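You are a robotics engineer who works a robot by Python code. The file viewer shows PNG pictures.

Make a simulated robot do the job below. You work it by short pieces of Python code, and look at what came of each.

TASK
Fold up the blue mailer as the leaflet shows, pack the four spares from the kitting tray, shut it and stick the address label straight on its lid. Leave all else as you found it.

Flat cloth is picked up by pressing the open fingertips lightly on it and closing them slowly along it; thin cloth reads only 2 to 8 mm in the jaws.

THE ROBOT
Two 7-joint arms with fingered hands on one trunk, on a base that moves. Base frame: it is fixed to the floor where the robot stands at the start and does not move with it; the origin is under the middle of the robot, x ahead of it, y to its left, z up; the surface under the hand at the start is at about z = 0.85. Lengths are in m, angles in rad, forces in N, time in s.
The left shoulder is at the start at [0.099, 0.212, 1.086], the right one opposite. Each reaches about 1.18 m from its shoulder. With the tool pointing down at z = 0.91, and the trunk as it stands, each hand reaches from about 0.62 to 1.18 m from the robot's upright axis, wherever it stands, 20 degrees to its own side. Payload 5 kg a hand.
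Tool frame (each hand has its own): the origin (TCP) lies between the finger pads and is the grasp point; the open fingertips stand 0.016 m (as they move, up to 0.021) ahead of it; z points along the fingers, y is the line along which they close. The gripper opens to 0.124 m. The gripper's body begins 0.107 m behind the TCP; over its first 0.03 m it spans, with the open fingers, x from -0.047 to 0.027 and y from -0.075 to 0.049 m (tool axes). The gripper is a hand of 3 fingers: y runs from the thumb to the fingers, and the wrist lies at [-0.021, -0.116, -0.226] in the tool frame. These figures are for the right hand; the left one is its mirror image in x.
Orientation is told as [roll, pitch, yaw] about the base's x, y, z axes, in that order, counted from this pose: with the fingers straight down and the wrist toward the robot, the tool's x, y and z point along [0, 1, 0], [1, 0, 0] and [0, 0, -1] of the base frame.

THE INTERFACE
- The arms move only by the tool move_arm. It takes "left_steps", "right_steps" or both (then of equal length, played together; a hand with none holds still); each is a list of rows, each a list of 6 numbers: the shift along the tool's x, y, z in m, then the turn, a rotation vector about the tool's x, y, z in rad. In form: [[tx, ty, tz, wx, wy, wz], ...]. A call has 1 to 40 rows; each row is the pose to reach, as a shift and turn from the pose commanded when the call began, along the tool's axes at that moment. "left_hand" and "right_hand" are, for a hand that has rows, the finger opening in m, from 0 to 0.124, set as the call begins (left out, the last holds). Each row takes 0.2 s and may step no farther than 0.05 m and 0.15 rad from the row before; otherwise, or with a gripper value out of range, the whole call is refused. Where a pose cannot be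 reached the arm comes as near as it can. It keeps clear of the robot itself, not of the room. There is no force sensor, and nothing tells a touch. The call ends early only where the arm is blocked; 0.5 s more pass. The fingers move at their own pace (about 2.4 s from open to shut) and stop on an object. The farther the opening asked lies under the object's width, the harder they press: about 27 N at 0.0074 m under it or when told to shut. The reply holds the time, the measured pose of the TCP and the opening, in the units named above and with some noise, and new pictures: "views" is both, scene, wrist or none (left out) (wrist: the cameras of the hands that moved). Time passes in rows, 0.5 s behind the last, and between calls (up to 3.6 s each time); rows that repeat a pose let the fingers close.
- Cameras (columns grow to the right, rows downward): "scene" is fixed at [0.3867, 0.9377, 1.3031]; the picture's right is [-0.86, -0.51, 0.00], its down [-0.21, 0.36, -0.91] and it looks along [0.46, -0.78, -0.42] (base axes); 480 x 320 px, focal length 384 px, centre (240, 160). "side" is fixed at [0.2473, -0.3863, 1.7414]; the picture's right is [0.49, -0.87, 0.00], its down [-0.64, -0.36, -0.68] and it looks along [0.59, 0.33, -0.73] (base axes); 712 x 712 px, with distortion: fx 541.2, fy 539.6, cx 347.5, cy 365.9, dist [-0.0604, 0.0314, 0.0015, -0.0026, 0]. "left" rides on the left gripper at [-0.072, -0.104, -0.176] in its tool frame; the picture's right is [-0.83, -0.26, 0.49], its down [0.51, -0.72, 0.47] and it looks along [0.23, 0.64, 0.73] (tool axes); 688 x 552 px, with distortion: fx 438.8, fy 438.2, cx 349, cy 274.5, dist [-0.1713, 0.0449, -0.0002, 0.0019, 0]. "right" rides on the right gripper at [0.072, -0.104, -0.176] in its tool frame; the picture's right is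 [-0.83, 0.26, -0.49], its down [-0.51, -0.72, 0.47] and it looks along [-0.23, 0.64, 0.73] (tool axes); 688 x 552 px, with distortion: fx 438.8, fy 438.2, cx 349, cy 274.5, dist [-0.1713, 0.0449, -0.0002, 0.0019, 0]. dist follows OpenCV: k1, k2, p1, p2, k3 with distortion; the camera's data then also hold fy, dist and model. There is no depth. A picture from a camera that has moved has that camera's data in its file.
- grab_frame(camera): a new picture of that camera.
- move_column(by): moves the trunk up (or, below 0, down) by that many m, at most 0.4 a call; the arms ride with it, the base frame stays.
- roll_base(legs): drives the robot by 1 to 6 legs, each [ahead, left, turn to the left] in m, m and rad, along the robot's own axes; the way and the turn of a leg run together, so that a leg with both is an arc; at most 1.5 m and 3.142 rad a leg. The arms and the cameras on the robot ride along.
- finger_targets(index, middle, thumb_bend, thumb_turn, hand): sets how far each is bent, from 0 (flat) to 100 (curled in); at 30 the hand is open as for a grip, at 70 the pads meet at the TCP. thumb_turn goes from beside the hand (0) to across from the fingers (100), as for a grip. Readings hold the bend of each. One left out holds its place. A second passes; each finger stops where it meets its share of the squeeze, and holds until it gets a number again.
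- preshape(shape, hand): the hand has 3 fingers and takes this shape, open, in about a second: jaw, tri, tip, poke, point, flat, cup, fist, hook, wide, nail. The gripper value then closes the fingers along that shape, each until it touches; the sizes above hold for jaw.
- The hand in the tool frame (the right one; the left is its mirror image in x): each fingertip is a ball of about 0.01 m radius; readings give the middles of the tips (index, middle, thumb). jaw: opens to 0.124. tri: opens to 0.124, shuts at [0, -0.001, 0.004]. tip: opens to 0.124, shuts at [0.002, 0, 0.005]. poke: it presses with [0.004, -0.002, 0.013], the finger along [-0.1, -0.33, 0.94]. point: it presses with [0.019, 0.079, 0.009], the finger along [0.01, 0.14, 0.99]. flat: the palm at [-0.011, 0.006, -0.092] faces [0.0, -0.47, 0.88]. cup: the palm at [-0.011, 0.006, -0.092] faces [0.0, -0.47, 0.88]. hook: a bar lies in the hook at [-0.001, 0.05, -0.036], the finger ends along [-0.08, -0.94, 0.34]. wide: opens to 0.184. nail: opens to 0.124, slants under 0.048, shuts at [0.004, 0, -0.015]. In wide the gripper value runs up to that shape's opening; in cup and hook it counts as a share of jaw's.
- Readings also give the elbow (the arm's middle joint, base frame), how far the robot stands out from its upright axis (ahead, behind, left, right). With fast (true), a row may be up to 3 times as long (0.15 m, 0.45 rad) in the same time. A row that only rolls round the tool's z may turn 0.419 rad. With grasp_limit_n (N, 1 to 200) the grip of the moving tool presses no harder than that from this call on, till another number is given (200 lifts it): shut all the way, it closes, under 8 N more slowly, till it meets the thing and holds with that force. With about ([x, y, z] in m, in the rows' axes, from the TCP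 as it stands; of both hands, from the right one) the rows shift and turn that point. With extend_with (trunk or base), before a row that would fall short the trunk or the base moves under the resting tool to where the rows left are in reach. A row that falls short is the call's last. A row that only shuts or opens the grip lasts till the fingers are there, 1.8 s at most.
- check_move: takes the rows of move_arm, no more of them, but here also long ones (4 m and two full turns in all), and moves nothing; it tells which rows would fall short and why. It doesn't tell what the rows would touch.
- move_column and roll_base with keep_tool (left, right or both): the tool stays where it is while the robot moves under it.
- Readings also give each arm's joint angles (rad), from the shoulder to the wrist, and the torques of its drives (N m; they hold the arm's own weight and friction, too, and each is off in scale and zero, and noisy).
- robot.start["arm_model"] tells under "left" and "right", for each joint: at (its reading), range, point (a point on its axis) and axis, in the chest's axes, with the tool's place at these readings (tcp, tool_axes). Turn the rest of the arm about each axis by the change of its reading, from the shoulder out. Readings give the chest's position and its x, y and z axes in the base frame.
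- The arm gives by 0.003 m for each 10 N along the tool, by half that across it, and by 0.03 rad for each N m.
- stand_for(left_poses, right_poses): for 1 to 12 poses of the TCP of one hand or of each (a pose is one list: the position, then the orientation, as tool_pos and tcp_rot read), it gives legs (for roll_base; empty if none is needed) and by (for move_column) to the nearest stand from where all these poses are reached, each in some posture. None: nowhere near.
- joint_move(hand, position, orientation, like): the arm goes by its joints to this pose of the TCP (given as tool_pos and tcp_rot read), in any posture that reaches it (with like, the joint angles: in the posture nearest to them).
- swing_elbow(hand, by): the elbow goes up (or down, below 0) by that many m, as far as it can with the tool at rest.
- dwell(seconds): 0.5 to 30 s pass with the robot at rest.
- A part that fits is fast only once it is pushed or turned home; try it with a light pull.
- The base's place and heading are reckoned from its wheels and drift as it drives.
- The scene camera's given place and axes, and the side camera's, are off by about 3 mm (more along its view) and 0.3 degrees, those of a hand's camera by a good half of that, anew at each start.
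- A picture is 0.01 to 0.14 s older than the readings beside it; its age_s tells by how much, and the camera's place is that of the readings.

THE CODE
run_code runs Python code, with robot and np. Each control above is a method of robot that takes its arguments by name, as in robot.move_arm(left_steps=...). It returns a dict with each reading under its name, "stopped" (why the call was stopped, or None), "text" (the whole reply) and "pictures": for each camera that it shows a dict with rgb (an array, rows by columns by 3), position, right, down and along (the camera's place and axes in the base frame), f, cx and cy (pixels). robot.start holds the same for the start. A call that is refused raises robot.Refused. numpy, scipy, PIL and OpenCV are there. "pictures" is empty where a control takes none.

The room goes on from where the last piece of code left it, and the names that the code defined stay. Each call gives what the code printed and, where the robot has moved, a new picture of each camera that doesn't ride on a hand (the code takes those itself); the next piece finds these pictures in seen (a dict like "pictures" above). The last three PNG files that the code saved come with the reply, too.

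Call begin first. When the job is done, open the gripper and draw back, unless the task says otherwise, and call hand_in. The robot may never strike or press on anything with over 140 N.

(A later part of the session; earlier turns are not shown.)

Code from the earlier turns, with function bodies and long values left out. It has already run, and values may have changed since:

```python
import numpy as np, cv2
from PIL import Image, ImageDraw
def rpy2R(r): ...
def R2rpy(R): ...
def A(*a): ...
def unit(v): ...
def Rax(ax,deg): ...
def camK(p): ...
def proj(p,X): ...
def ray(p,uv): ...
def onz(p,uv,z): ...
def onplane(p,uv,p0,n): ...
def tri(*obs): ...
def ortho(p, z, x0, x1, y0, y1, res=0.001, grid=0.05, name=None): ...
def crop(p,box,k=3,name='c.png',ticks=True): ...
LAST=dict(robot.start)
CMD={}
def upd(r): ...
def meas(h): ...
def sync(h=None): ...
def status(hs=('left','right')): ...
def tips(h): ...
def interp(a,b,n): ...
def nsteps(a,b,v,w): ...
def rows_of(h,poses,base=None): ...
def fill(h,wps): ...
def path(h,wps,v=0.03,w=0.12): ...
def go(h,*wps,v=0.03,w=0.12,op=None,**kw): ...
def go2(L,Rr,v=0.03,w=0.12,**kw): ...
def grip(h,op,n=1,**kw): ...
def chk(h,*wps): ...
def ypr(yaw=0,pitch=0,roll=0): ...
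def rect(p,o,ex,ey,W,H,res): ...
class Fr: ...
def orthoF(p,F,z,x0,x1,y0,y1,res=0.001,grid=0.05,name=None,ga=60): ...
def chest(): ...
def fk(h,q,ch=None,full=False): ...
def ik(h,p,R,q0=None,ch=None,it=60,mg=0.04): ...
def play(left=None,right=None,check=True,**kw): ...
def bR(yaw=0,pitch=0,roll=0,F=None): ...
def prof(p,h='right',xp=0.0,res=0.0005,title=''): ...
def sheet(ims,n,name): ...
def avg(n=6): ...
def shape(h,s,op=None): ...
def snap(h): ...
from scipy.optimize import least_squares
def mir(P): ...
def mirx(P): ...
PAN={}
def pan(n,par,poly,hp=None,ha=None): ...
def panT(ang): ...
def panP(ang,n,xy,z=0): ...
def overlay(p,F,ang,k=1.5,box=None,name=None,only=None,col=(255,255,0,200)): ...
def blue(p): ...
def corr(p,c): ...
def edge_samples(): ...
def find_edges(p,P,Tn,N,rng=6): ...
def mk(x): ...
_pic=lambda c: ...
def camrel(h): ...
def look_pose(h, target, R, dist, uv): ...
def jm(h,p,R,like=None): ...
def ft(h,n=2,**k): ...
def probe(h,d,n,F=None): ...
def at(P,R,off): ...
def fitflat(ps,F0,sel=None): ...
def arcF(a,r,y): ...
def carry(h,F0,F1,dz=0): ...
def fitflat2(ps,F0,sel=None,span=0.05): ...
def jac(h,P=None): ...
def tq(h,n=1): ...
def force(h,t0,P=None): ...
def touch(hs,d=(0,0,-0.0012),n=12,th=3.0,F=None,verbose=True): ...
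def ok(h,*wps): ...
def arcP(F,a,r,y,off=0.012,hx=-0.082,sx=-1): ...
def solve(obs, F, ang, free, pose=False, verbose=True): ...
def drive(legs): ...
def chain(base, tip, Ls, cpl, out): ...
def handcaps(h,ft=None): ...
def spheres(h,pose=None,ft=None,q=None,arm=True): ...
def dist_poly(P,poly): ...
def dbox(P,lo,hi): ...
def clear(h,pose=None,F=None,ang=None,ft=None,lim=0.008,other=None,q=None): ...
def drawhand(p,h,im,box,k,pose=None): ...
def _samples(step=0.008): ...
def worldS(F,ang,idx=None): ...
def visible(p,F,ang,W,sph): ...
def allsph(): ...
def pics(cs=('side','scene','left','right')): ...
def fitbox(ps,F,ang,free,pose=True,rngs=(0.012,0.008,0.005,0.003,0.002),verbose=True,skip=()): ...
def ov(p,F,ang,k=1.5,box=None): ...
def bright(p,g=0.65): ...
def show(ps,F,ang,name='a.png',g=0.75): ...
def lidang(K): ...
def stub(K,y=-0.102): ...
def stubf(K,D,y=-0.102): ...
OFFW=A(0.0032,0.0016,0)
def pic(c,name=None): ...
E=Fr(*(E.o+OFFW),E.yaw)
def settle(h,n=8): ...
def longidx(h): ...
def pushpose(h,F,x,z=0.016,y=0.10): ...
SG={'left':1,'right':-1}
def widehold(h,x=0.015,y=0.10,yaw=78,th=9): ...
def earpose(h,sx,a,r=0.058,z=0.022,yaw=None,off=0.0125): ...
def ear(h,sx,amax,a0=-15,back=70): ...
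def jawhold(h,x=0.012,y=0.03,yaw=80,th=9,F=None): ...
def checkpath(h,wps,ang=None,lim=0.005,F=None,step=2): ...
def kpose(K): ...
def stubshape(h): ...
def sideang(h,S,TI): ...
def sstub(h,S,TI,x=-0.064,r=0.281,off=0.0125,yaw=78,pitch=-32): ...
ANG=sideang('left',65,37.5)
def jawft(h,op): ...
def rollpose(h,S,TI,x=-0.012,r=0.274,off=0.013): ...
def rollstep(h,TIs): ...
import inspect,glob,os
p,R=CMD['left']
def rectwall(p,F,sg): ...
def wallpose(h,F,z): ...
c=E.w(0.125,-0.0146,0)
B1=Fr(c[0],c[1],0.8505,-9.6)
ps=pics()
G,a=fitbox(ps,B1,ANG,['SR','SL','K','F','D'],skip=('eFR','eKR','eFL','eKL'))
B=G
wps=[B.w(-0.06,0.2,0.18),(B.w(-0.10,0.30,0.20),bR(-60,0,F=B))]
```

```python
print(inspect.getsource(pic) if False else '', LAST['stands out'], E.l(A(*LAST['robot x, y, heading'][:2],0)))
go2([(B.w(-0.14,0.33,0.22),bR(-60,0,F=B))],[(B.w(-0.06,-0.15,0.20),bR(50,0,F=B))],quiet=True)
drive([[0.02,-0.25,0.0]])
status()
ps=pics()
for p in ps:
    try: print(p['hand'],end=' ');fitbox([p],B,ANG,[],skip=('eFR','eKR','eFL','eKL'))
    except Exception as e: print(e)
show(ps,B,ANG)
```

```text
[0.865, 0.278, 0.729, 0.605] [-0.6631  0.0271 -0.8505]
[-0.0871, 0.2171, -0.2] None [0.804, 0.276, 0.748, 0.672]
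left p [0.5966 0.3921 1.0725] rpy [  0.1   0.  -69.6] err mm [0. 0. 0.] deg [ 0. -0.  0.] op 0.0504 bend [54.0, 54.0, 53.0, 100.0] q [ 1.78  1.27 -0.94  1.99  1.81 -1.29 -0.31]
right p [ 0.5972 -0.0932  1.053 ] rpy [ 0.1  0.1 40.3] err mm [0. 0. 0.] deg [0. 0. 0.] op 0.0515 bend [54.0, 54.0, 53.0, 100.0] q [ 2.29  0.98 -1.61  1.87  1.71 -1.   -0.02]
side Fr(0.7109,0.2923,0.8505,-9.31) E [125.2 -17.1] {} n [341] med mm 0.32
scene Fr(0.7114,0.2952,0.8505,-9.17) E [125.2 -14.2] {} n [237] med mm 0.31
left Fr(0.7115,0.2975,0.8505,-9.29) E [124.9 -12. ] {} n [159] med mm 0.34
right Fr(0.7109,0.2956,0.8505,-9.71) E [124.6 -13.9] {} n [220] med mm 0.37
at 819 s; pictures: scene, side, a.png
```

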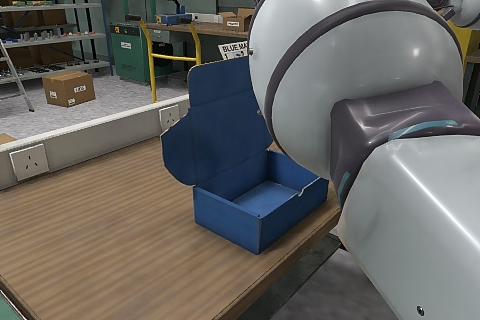

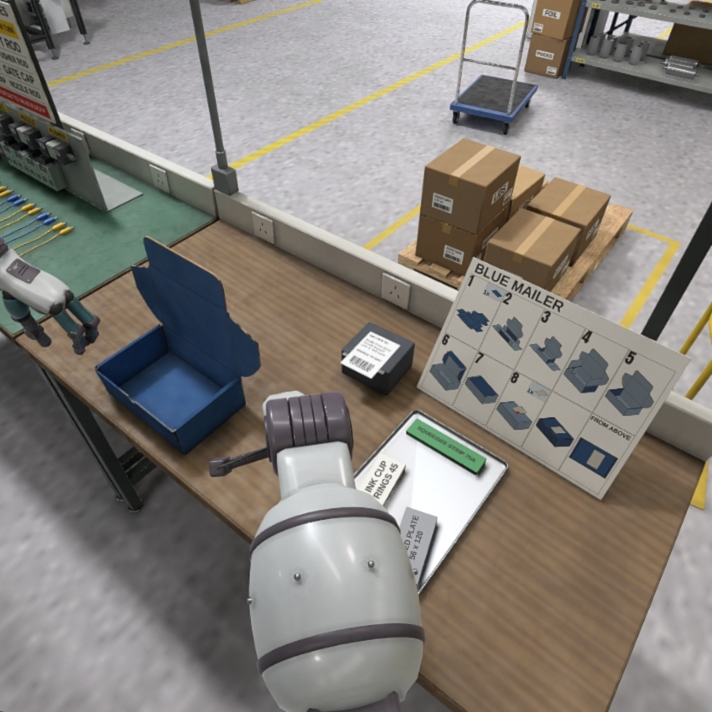

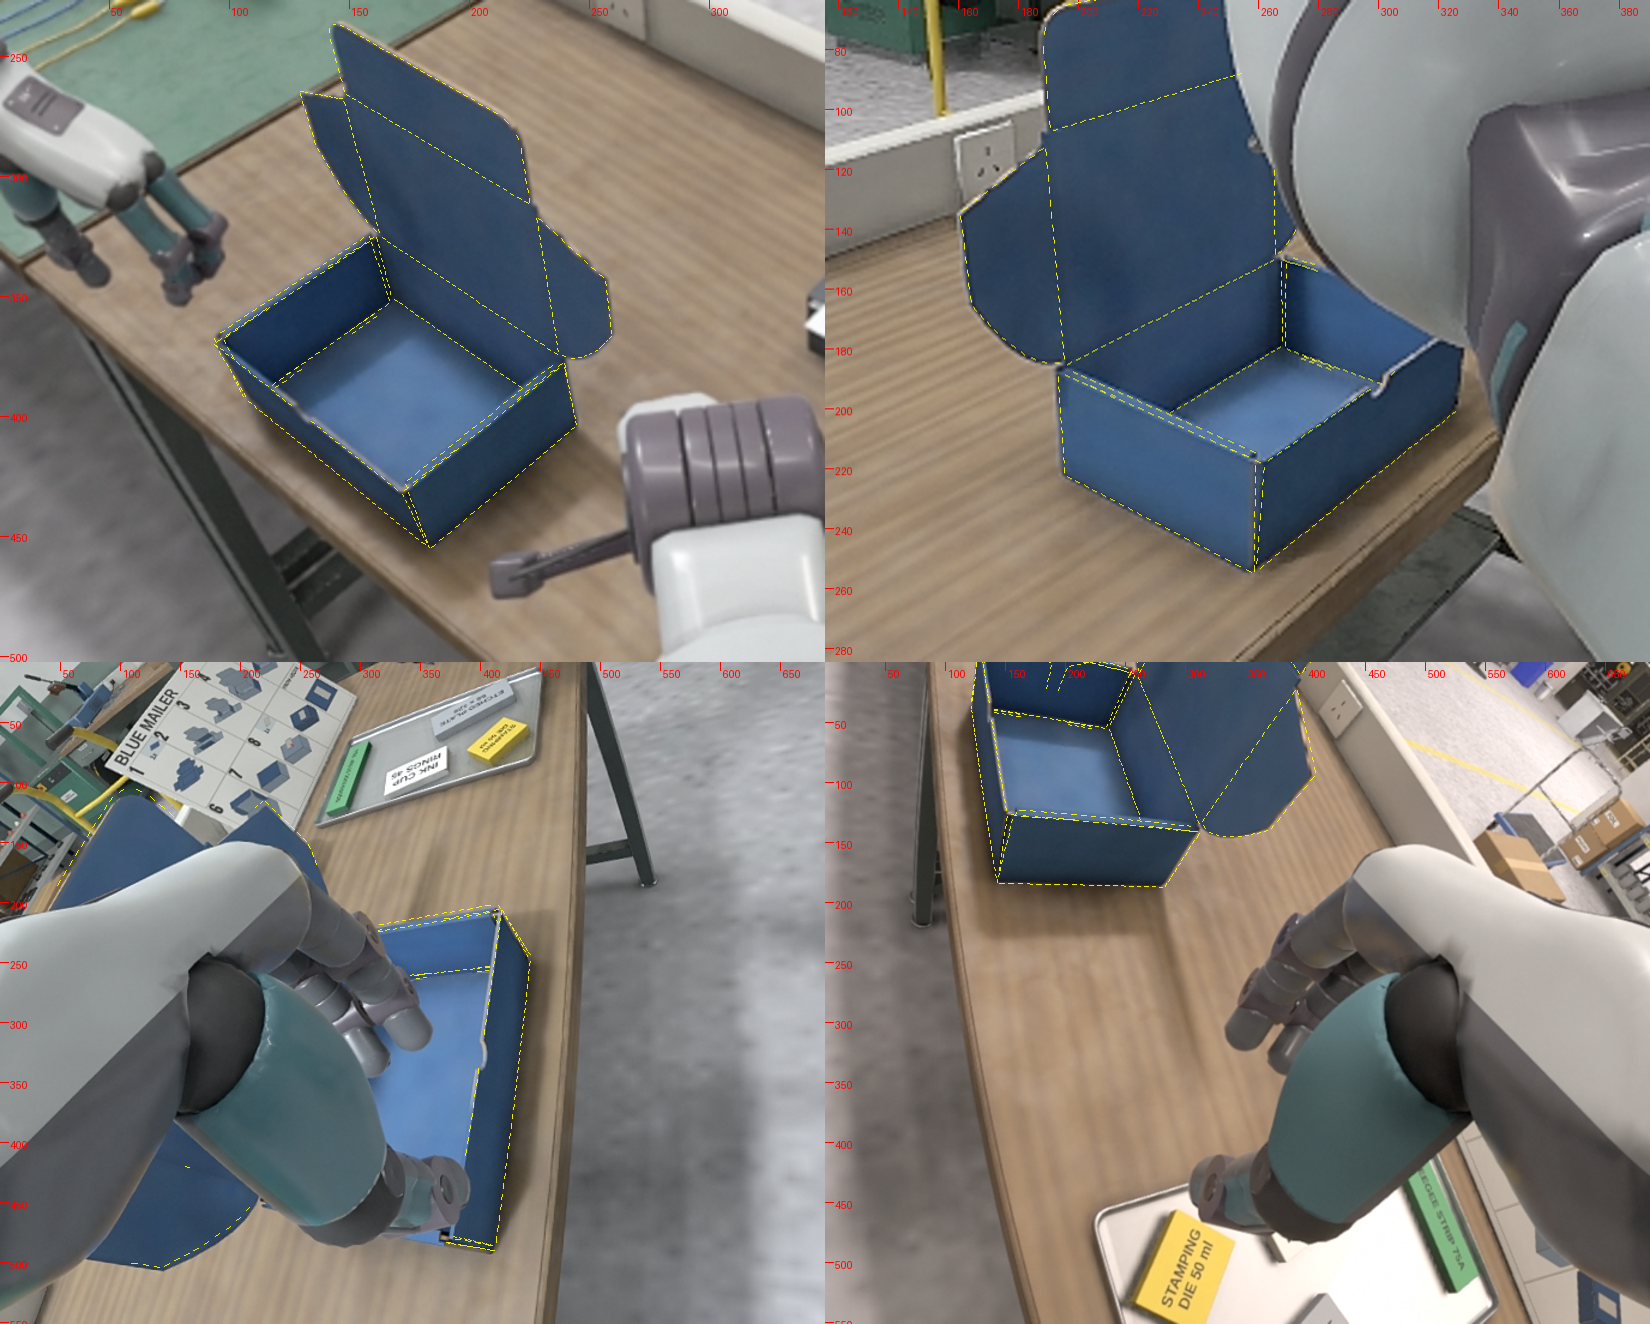

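```python
OFFW=OFFW+A(0,0.002,0);B=Fr(0.7111,0.2960,0.8505,-9.35)
print(E);E=Fr(E.o[0],E.o[1]+0.002,E.o[2],E.yaw)
TP=[]
for tgt,yaw,dist in [((0.66,-0.23,0.86),-10,0.42),((0.82,-0.24,0.86),-25,0.42)]:
    R_=ypr(yaw);P=look_pose('right',tgt,R_,dist,(170,270));print(P,ok('right',(P,R_)));checkpath('right',[(P,R_)],lim=0.03)
```

```text
Fr(0.5903,0.3301,0.8505,-9.60)
[ 0.536  -0.3279  1.0423] OK
[ 0.6748 -0.3024  1.0423] OK
at 819 s; pictures: scene, side
```

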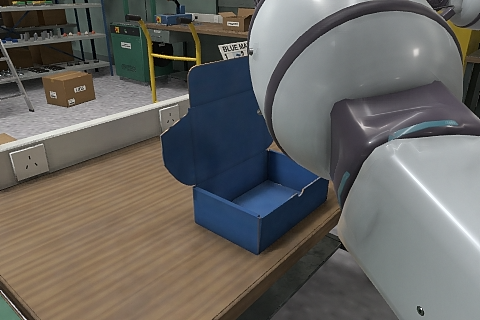

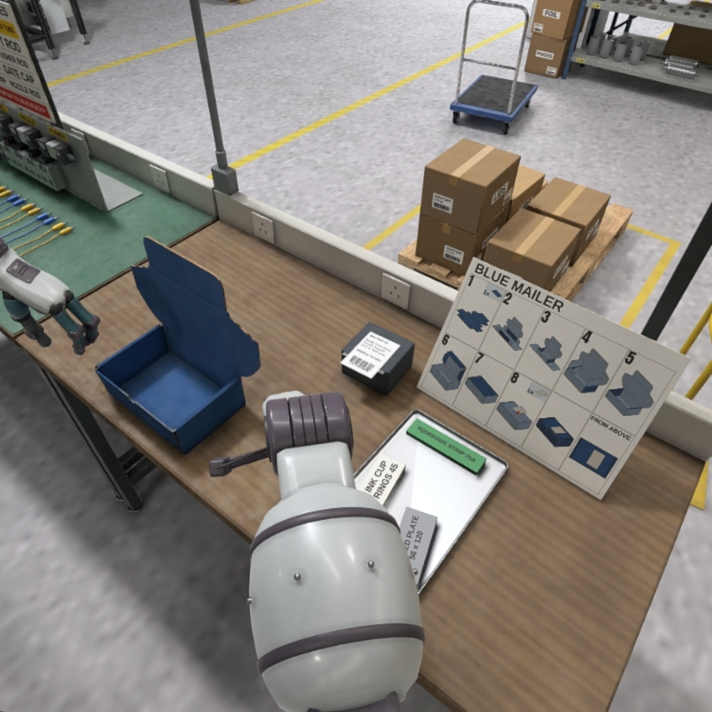

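```python
TP=[pic('left')]
for tgt,yaw,dist in [((0.66,-0.23,0.86),-10,0.42),((0.82,-0.24,0.86),-25,0.40)]:
    R_=ypr(yaw);P=look_pose('right',tgt,R_,dist,(170,270));go('right',(P,R_));upd(robot.dwell(seconds=0.5));TP.append(pic('right'))
sheet([crop(p,(0,0,688,552),1.2,None) for p in TP[1:]],2,'a.png')
```

```text
right p [ 0.5374 -0.329   1.0426] rpy [-0.1 -0.1 -9.7] err mm [ 1.4 -1.1  0.3] deg [-0.1 -0.1  0.3] op 0.0515 bend [54.0, 54.0, 53.0, 100.0] q [ 2.31  1.32 -1.64  1.96  1.28 -1.15  0.67]
right p [ 0.6859 -0.3047  1.0248] rpy [ -0.1  -0.1 -24.9] err mm [ 1.   0.2 -0.3] deg [-0.1 -0.   0.1] op 0.0515 bend [54.0, 54.0, 53.0, 100.0] q [ 2.28  0.98 -1.7   1.64  1.14 -1.2   0.99]
at 824 s; pictures: scene, side, a.png
```

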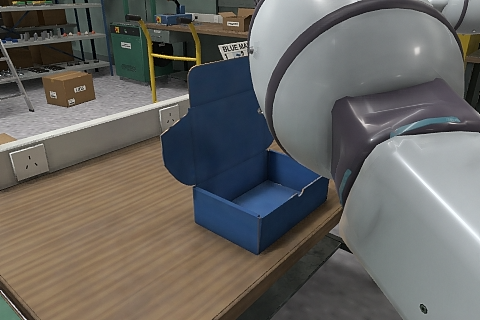

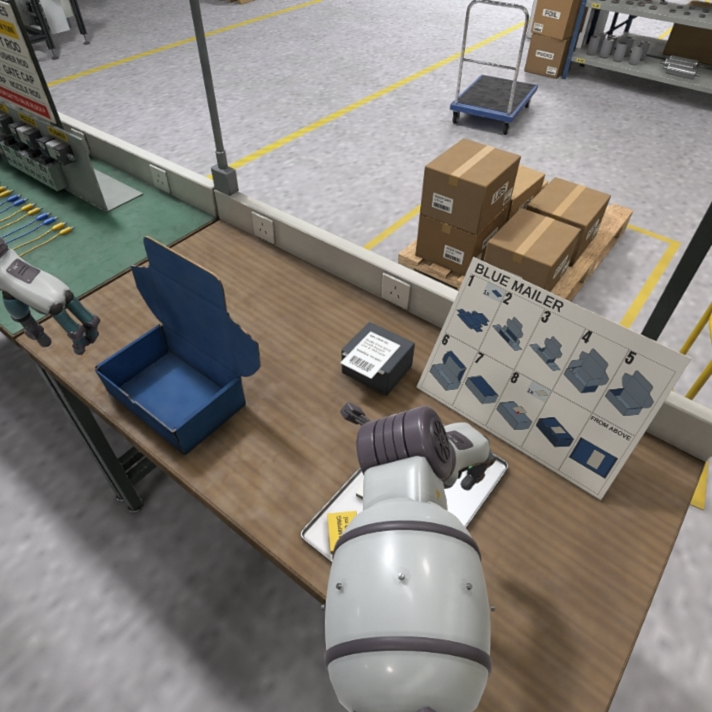

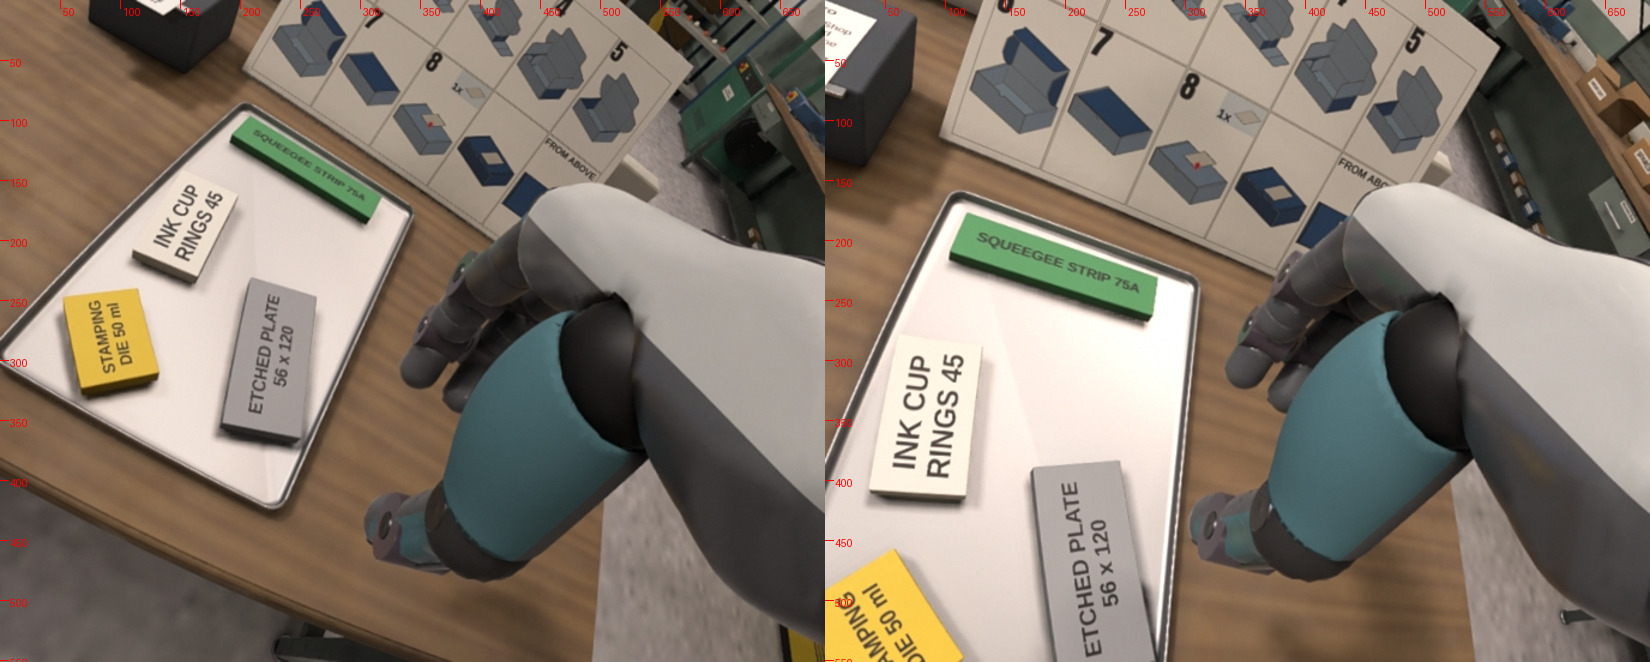

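```python
go('right',(A(0.62,0.0,1.06),ypr(20)),quiet=True)
TP+= [pic('side')]
go('right',(look_pose('right',(0.72,-0.24,0.86),ypr(-60,-15),0.42,(170,270)),ypr(-60,-15))) if False else None
def cub(c):
    x,y,yaw,L,W,zt,zb=c;F=Fr(x,y,0,yaw)
    V=np.array([[sx*L/2,sy*W/2,z] for z in (zt,zb) for sx,sy in ((1,1),(-1,1),(-1,-1),(1,-1))])
    return F.w(V)
def cubedges(c,cam):
    V=cub(c);ctr=V.mean(0);Eg=[(i,(i+1)%4) for i in range(4)]
    vis=[((V[i]+V[(i+1)%4])/2-ctr)[:2]@unit(cam-(V[i]+V[(i+1)%4])/2)[:2]/np.linalg.norm(((V[i]+V[(i+1)%4])/2-ctr)[:2])>0.25 for i in range(4)]
    Eg+=[(4+i,4+(i+1)%4) for i in range(4) if vis[i]]
    return Eg
def fitcub(ps,c0,rngs=(0.005,0.003,0.002,0.0015),fixb=None,verbose=True):
    c=np.array(c0,float);ims=[cv2.GaussianBlur(np.sqrt(p['rgb'].astype(np.float32)+4),(0,0),0.7) for p in ps];ts=np.linspace(0.1,0.9,12)
    def pts(c,Eg):
        V=cub(c);return np.concatenate([V[a]+(V[b]-V[a])*ts[:,None] for a,b in Eg]),np.concatenate([np.tile(unit(V[b]-V[a]),(len(ts),1)) for a,b in Eg])
    for rg in rngs:
        obs=[]
        for p,im in zip(ps,ims):
            Eg=cubedges(c,np.array(p['position']));W,Tn=pts(c,Eg);uv=proj(p,W);H,Wd=im.shape[:2]
            ut=proj(p,W+Tn*0.001)-uv;ut/=np.linalg.norm(ut,axis=1,keepdims=True)+1e-9;n=np.c_[ut[:,1],-ut[:,0]]
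            sc=p['f']/np.linalg.norm(W-p['position'],axis=1);s=np.linspace(-1,1,41)[None,:]*np.maximum(rg*sc,2.0)[:,None]
            X=uv[:,None,:]+s[...,None]*n[:,None,:];f=lambda X:cv2.remap(im,X[...,0].astype(np.float32),X[...,1].astype(np.float32),cv2.INTER_LINEAR)
            g=np.linalg.norm(f(X+0.8*n[:,None,:])-f(X-0.8*n[:,None,:]),axis=-1);j=(g*np.exp(-0.5*np.linspace(-1,1,41)**2)).argmax(1);ar=np.arange(len(W))
            k=(g[ar,j]>0.4)&(j>0)&(j<40)&(uv[:,0]>5)&(uv[:,0]<Wd-5)&(uv[:,1]>5)&(uv[:,1]<H-5)
            obs.append((Eg,k,uv+s[ar,j][:,None]*n,n,1000/sc))
        def res(c_):
            r=[(((proj(p,pts(c_,Eg)[0])-uv)*n).sum(1)*w)[k] for p,(Eg,k,uv,n,w) in zip(ps,obs)]
            return np.concatenate(r+[(c_-c0)*A(30,30,0.05,30,30,30,30)]+([[(c_[6]-fixb)*5000]] if fixb else []))
        s=least_squares(res,c,loss='cauchy',f_scale=1.0,x_scale=A(.001,.001,1,.001,.001,.001,.001));c=s.x
    if verbose: print(np.r_[c[:2]*1000,c[2],c[3:]*1000].round(1),'h',round((c[5]-c[6])*1000,1),'n',[int(o[1].sum()) for o in obs],'med',np.median(abs(s.fun)).round(2))
    return c
def drawcub(p,cs,box,k):
    im=crop(p,box,k,None);d=ImageDraw.Draw(im,'RGBA')
    for c in cs:
        uv=(proj(p,cub(c))-A(*box[:2])+.5)*k
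        for a,b in cubedges(c,np.array(p['position'])): d.line([tuple(uv[a]),tuple(uv[b])],fill=(255,0,0,170))
    return im
C0={'yellow':[(52.5,247.5),(114.2,240.8),(131.7,310),(67.5,323.3)],'grey':[(209.2,231.7),(263.3,246.7),(249.2,365),(185.8,355)],'white':[(150.8,141.7),(198.3,161.7),(162.5,230.8),(110.8,210)],'green':[(192.5,111.7),(205,95.8),(317.5,165),(305.8,182.5)]}
SP_={}
for n,uv in C0.items():
    Q=onz(TP[1],np.array(uv),0.868);l=(Q[0]-Q[3]+Q[1]-Q[2])/2;w=(Q[0]-Q[1]+Q[3]-Q[2])/2
    c0=A(*Q.mean(0)[:2],np.degrees(np.arctan2(l[1],l[0])),np.linalg.norm(l),np.linalg.norm(w),0.868,0.853)
    print(n,end=' ');SP_[n]=fitcub(TP,c0)
sheet([drawcub(TP[1],SP_.values(),(0,60,380,440),2.1),drawcub(TP[2],SP_.values(),(0,150,380,530),2.1),drawcub(TP[3],SP_.values(),(295,400,523,628),3.5),drawcub(TP[0],SP_.values(),(245,0,473,228),3.5)],2,'a.png')
```

```text
yellow [ 619.3 -168.7   34.9   70.1   51.9  864.8  851.7] h 13.1 n [71, 56, 20, 38] med 0.45
grey [ 654.9 -282.8    8.3  128.7   60.4  864.2  849.6] h 14.6 n [58, 57, 35, 60] med 0.41
white [ 745.4 -178.1    0.2  101.7   53.5  863.8  850.6] h 13.2 n [70, 41, 36, 43] med 0.53
green [ 875.6 -254.5   81.6  160.4   43.2  863.4  852.4] h 11.0 n [72, 60, 60, 59] med 0.45
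at 828 s; pictures: scene, side, a.png
```

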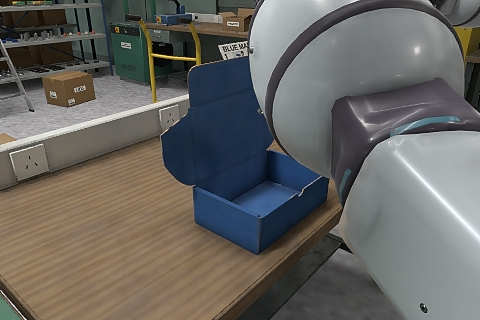

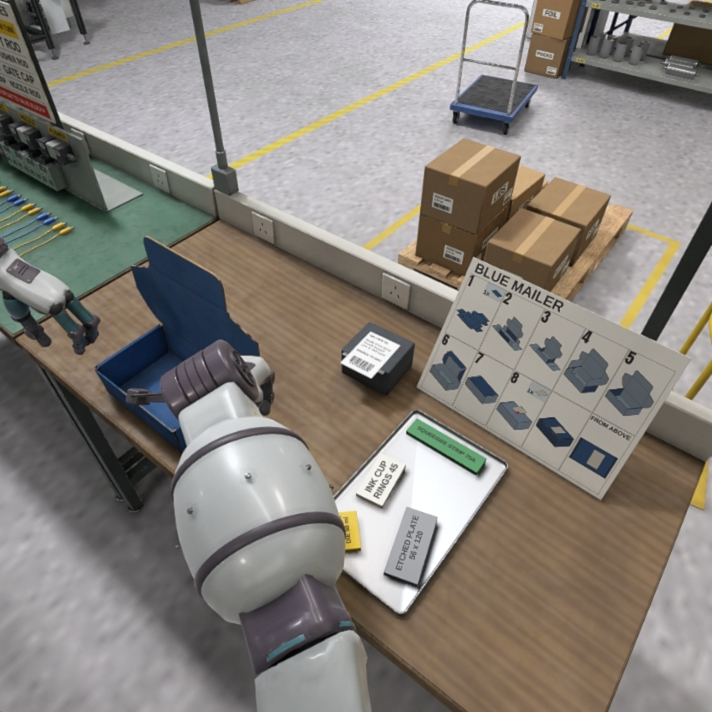

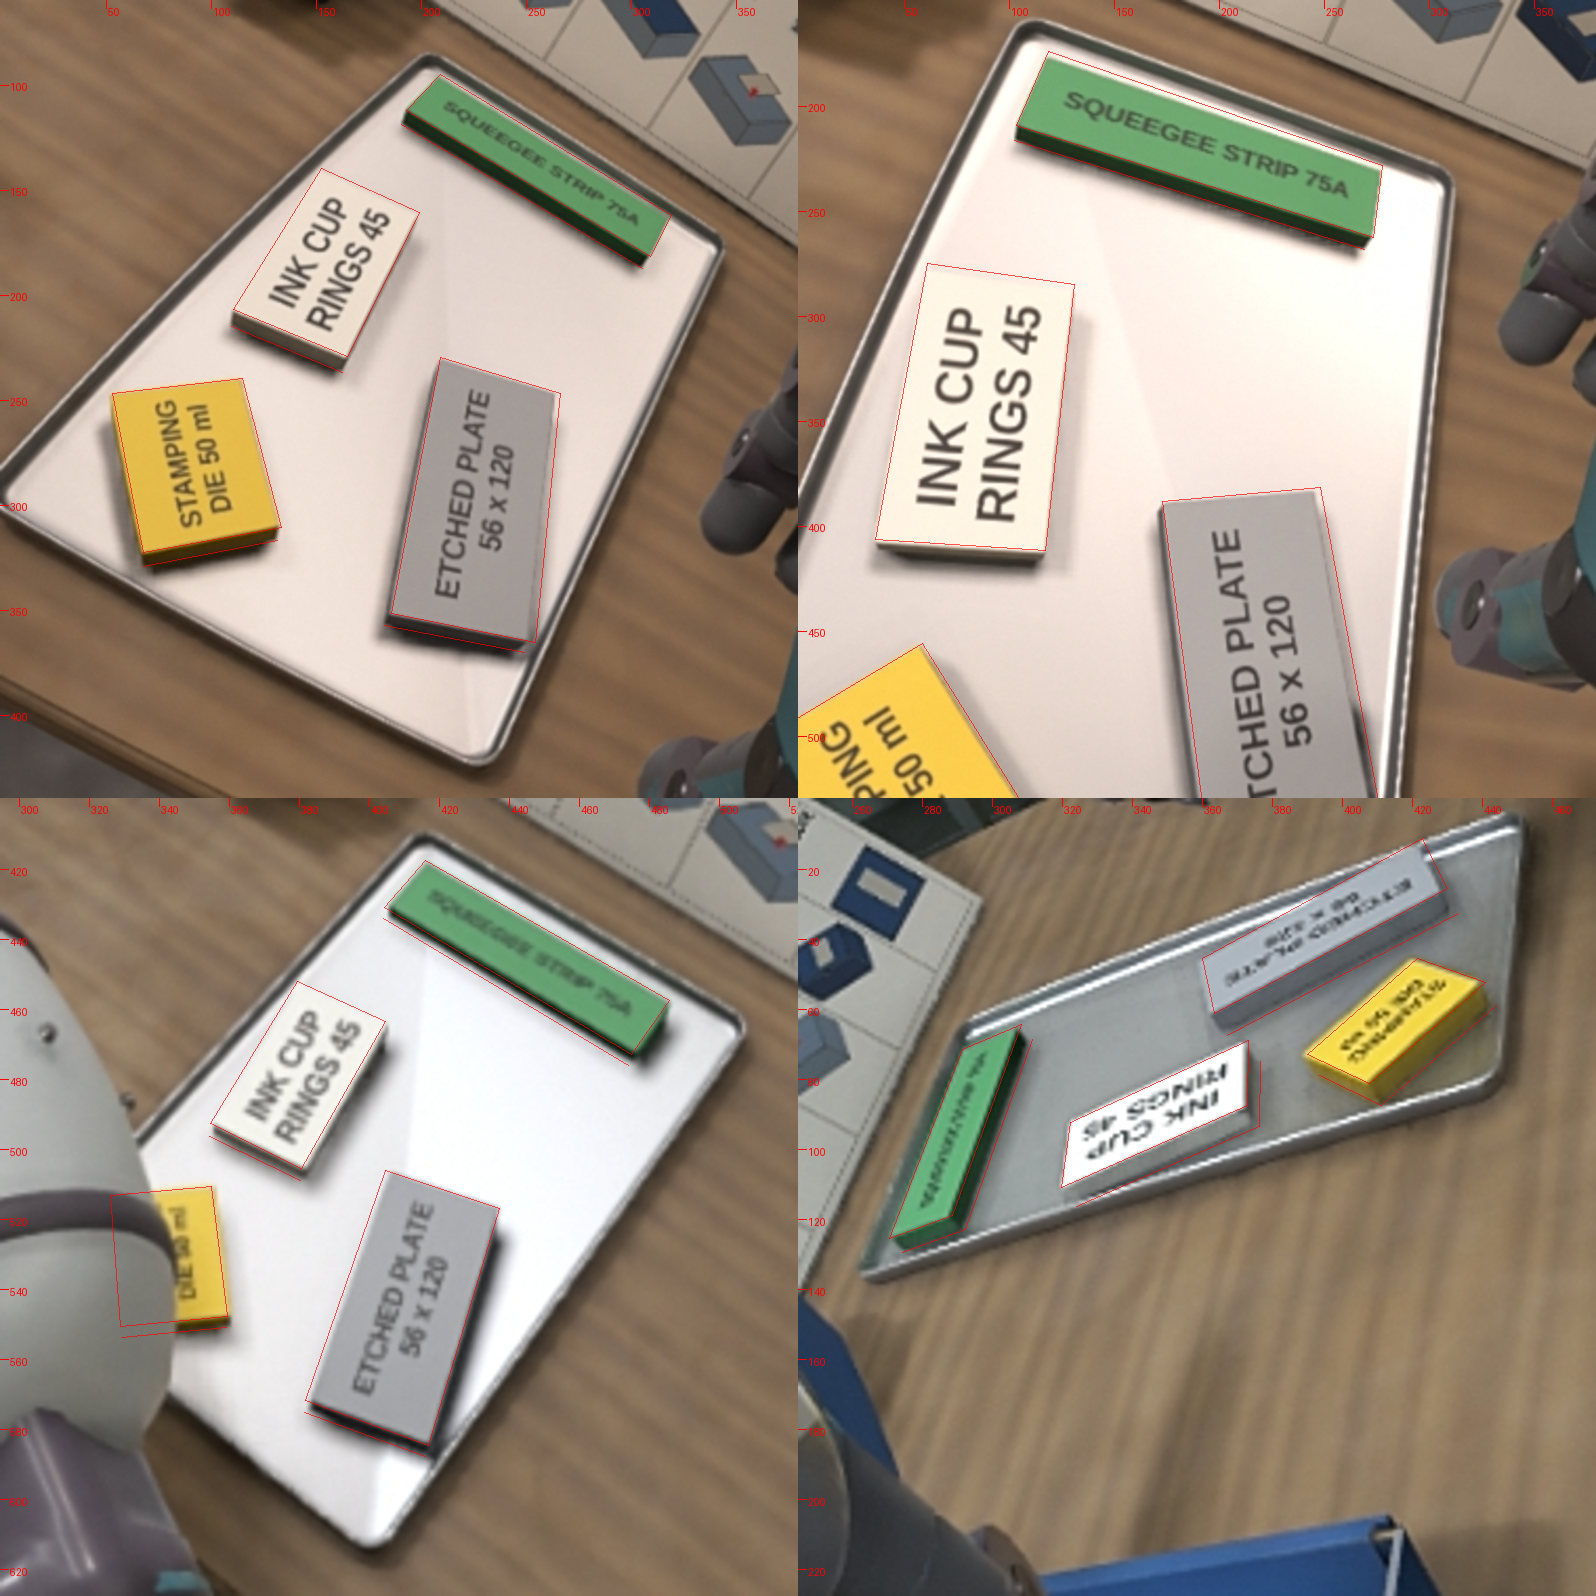

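```python
ims=[orthoF(p,E,0.0125,0.0,0.50,-0.74,-0.38,res=0.0005,grid=0.02,ga=50) for p in (TP[1],TP[3])]
sheet(ims,2,'a.png')
for n,c in SP_.items(): print(n,(E.l(cub(c)[:4])[:,:2]*1000).round(0).tolist())
```

```text
yellow [[119.0, -446.0], [69.0, -495.0], [105.0, -532.0], [155.0, -483.0]]
grey [[218.0, -547.0], [96.0, -587.0], [114.0, -644.0], [237.0, -605.0]]
white [[284.0, -442.0], [183.0, -460.0], [192.0, -512.0], [293.0, -495.0]]
green [[356.0, -451.0], [359.0, -611.0], [402.0, -611.0], [399.0, -450.0]]
at 828 s; pictures: a.png
```

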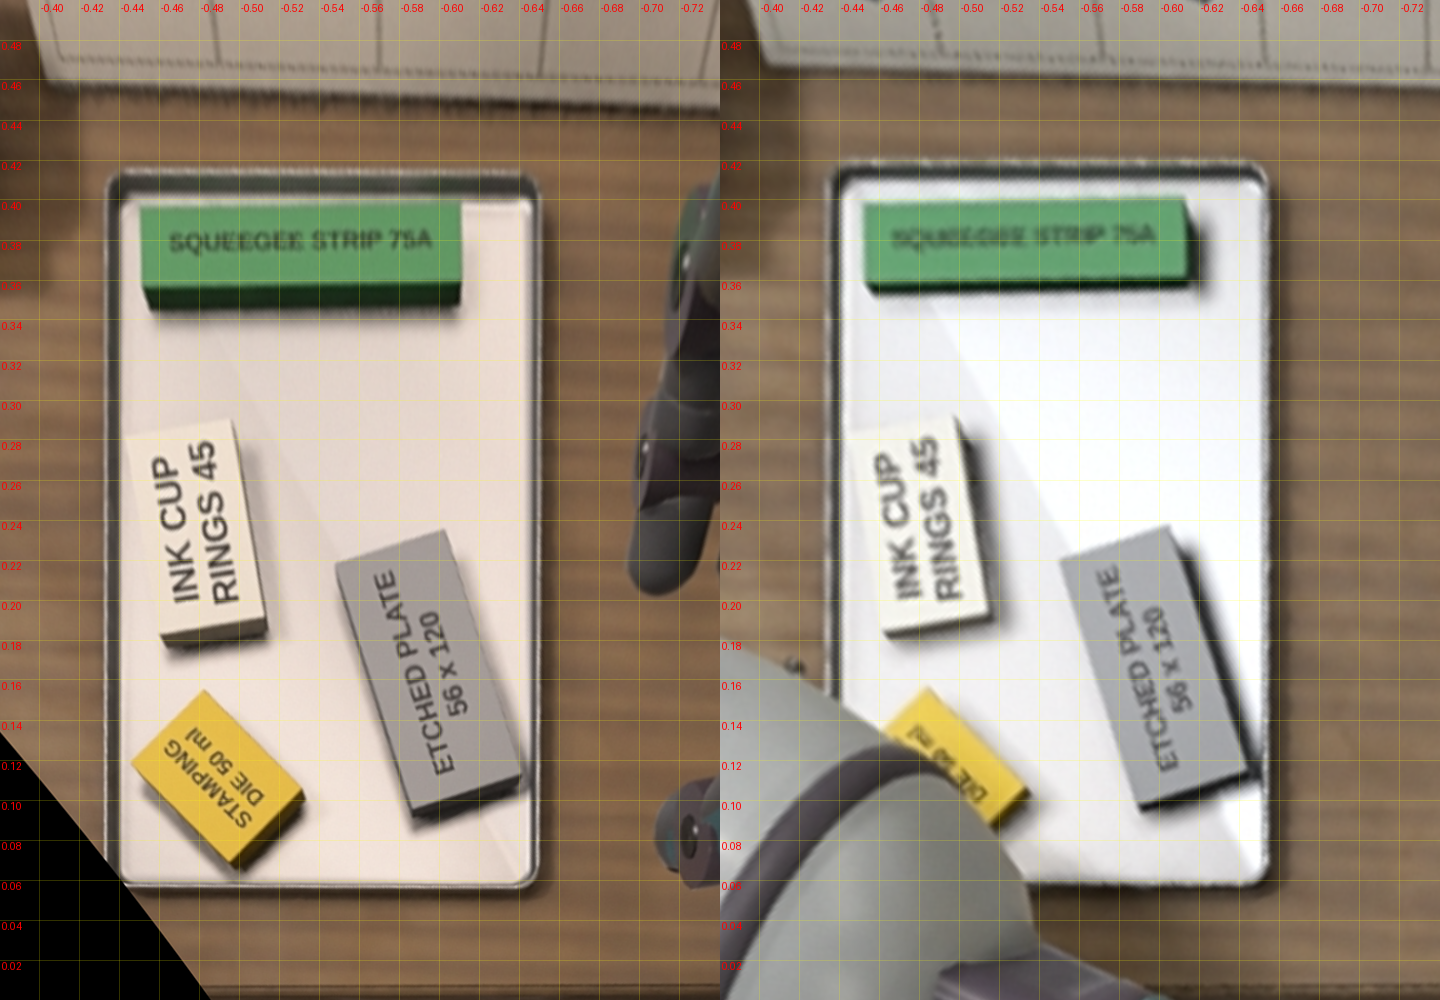

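```python
SP_['grey'][4]=0.0585;SP_['green'][4]=0.0415;SP_['white'][4]=0.053
def gpose(c,yaw,along=0.0,across=0.0,z=0.8665):
    R_=ypr(yaw);return (A(c[0],c[1],z)-R_[:,0]*along+R_[:,1]*across,R_)
PICK={'grey':gpose(SP_['grey'],98.3,0.012),'white':gpose(SP_['white'],90.2,-0.004),'green':gpose(SP_['green'],-8.4,-0.004),'yellow':gpose(SP_['yellow'],34.9,-0.004)}
PLACE={'grey':((B.w(0.008,0.040,0.018),bR(90,0,F=B)),0.070),'white':((B.w(-0.014,-0.044,0.018),bR(90,0,F=B)),0.064),'green':((B.w(0.006,0.0,0.030),bR(0,0,F=B)),0.052),'yellow':((B.w(-0.042,0.0,0.030),bR(90,0,F=B)),0.082)}
for n in PICK:
    w=PICK[n];print(n,'pick',ok('right',(w[0]+A(0,0,0.18),w[1]),w)[:110],'|',clear('right',w,lim=0.03))
    w,op=PLACE[n];print('   place',ok('right',(w[0]+A(0,0,0.12),w[1]),w)[:110])
    for dz in (0,0.03,0.06,0.11): print('      ',dz,clear('right',(w[0]+A(0,0,dz),w[1]),B,ANG,ft=jawft('right',op),lim=0.012,other=spheres('left')))
```

```text
grey pick OK | table:i2 19,i3 1,m2 17,m3 2,t2 25,t3 2
   place OK
       0 table:i3 3,m3 3,t3 4 | base:i3 1,m3 1,t3 2 | eKL:m1 7,m2 8 | SL:m1 11,m2 12 | TL:m1 11 | IL:m1 2,m2 3,m3 11 | D:wrist 3 | U:wrist 3
       0.03 eKL:m1 12,m2 11 | TL:m1 7,m2 7 | IL:m1 6,m2 6,m3 12 | D:wrist 10 | U:wrist 4
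       0.06 U:wrist 6
       0.11 
white pick OK | table:i2 19,i3 1,m2 17,m3 2,t2 25,t3 2
   place OK
       0 table:i3 3,m3 3,t3 4 | base:i3 1,m3 1,t3 2 | TR:t1b 11 | IR:t1b 9,t2 11
       0.03 IR:t2 11
       0.06 
       0.11 
green pick OK | table:i2 19,i3 1,m2 17,m3 2,t2 25,t3 2 | leaf:m2 27,m3 27
   place right hand would fall short: row 2 (row 2: the arm would meet the other arm; short by 0.054 m and 0.0 rad; the
       0 K:m1 7,m2 8 | D:m1 10,m2 11 | other:wrist -23,cam -9,fore2 -11
       0.03 D:m1 9,m2 10 | other:flange 7,wrist -23,cam 5,fore2 -10
       0.06 D:m1 10,m2 11 | other:flange 2,wrist -19,cam 11,fore2 -7
       0.11 other:flange 11,wrist -2,cam -34,fore2 10
yellow pick OK | table:i2 19,i3 1,m2 17,m3 2,t2 25,t3 2
   place OK
       0 
       0.03 
       0.06 
       0.11 other:palm 6
at 828 s; pictures: scene, side
```

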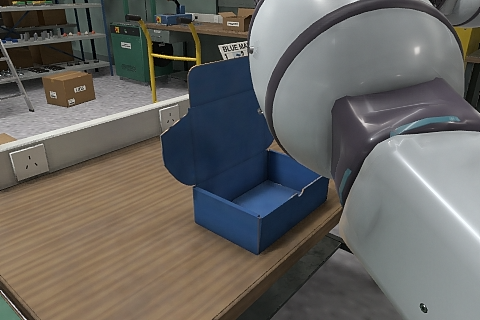

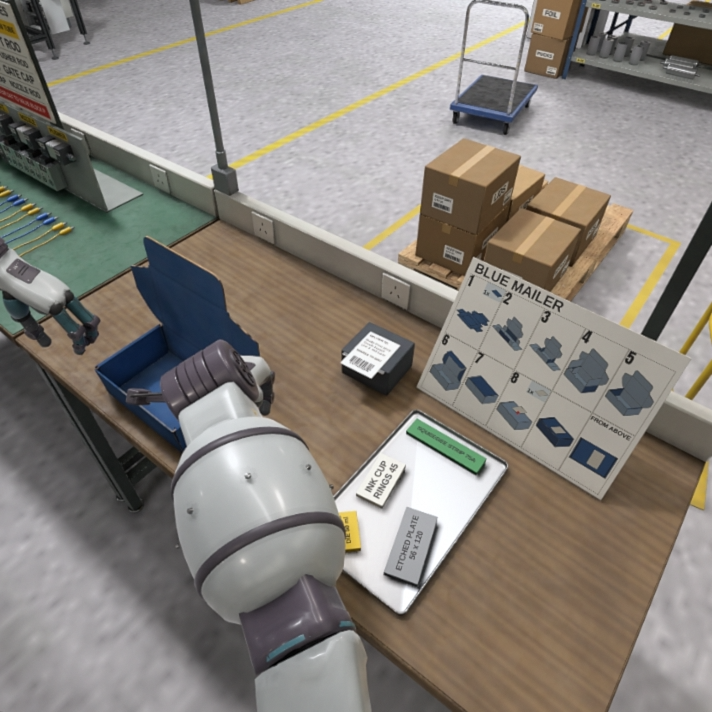

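```python
wps=[(B.w(-0.10,0.32,0.22),bR(-60,0,F=B))];checkpath('left',wps);print(ok('left',*wps));go('left',*wps,quiet=True)
h='right'
PICK['grey']=gpose(SP_['grey'],98.3,0.009,0.002)
w=PICK['grey'];wps=[(A(0.63,-0.2,1.04),ypr(70)),(w[0]+A(0,0,0.10),w[1]),(w[0]+A(0,0,0.02),w[1])]
checkpath(h,wps,lim=0.015);go(h,*wps,op=0.072)
settle(h);print(LAST['right_fingertips'],(E.l(tips(h))*1000).round(1).tolist())
p=pic('right');ps=[p]
c=fitcub([p],SP_['grey'],fixb=0.852)
drawcub(p,SP_.values(),(0,0,688,552),1.6).save('a.png')
```

```text
OK
right p [ 0.6644 -0.2799  0.8862] rpy [-0.1  0.3 98.1] err mm [ 0.8 -0.4 -0.3] deg [-0.3 -0.2 -0.2] op 0.0706 bend [47.0, 47.0, 48.0, 100.0] q [ 1.95  0.73 -1.46  0.96  2.11 -1.59 -1.7 ]
[[0.0093, 0.0457, 0.0051], [-0.0165, 0.0462, 0.0046], [-0.0001, -0.0469, 0.0028]] [[152.4, -550.3, 30.2], [176.8, -542.0, 30.7], [189.4, -635.6, 32.9]]
[ 653.6 -287.8    8.6  129.8   54.9  873.9  852. ] h 21.9 n [38] med 0.12
at 835 s; pictures: scene, side, a.png
```

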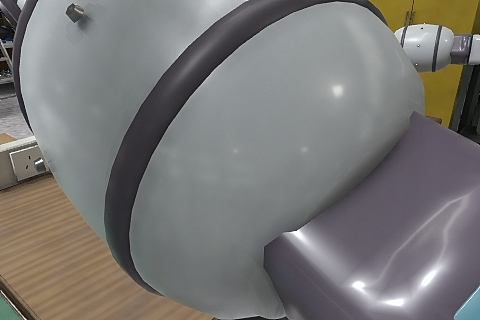

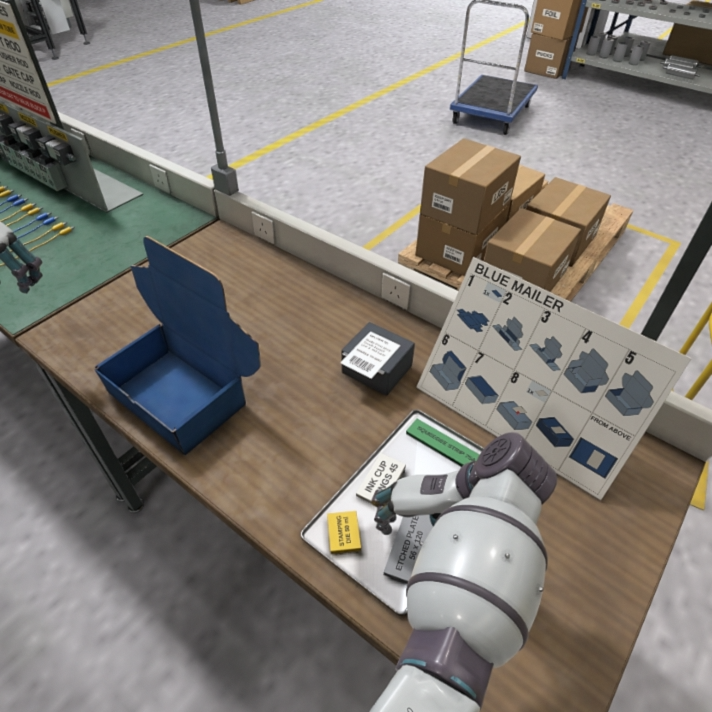

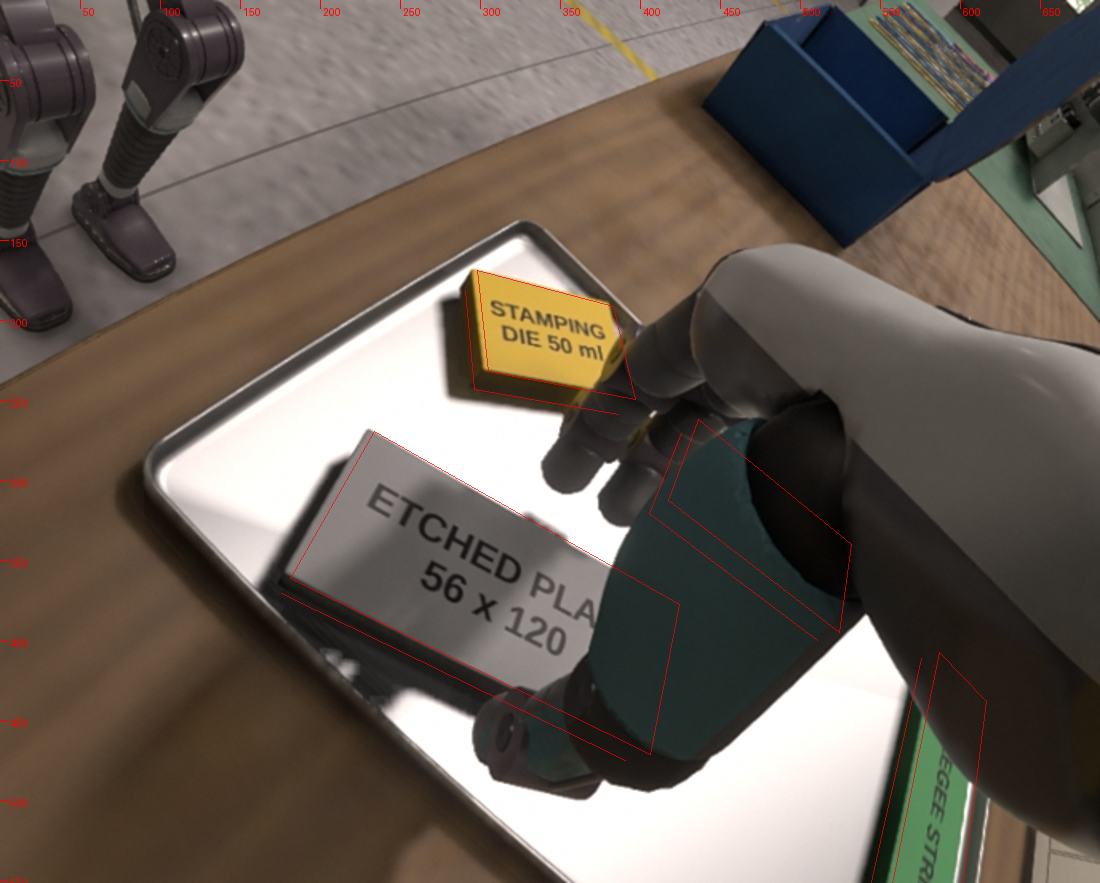

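```python
_,P_,r_=spheres('left');print('left arm to scene cam',(np.linalg.norm(P_-A(0.3867,0.9377,1.3031),axis=1)-r_).min())
h='right'
PICK['grey']=w=gpose(SP_['grey'],98.3,0.009,0.0035)
go(h,(w[0]+A(0,0,0.02),w[1]),(w[0]+A(0,0,0.006),w[1]),v=0.008,quiet=True)
touch([h],d=(0,0,-0.001),n=9,th=2.5,F=E)
```

```text
left arm to scene cam 0.09092958472834849
right cmd [ 173.7 -589.4   20. ] lag 0.6 f 2.0 | 
right cmd [ 173.7 -589.4   19. ] lag 1.3 f 3.7 | 
right touch tips [[151.3, -548.9, 15.2], [175.7, -540.6, 15.8], [188.4, -634.3, 17.5]]
at 838 s; pictures: scene, side
```

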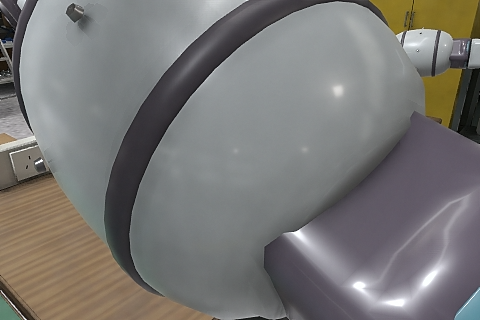

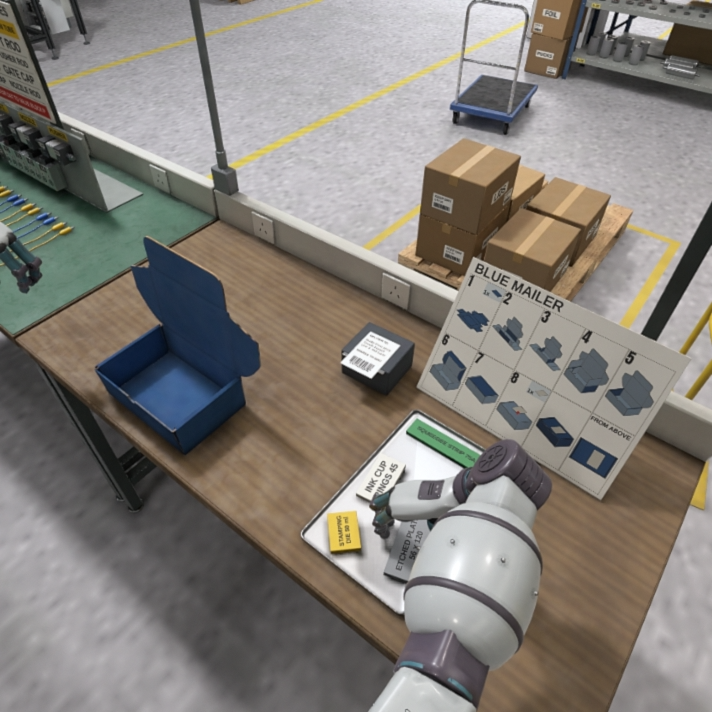

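```python
p=pic('right');print(LAST['right_fingertips'])
probe('right',(0,0,-0.001),2,F=E)
p2=pic('right')
sheet([crop(bright(q,0.55),(230,230,450,530),3.3,None) for q in (p,p2)],2,'a.png')
```

```text
[[0.0093, 0.0457, 0.0051], [-0.0165, 0.0462, 0.0046], [-0.0001, -0.0469, 0.0028]]
cmd [ 173.7 -589.4   18. ] meas [ 174.  -589.6   20.3] tips z [15.4 15.8 17.4] ft [ 46.1   5.   46.1   4.7 -46.9   2.8] tq [43.1  3.5 14.4  3.6  0.4  0.5  0.2]
cmd [ 173.7 -589.4   17. ] meas [ 174.8 -590.1   19.7] tips z [14.7 15.2 16.8] ft [ 46.1   5.   46.1   4.7 -46.9   2.8] tq [41.6  5.3 14.4  3.9  0.3  0.6  0.1]
at 839 s; pictures: scene, side, a.png
```

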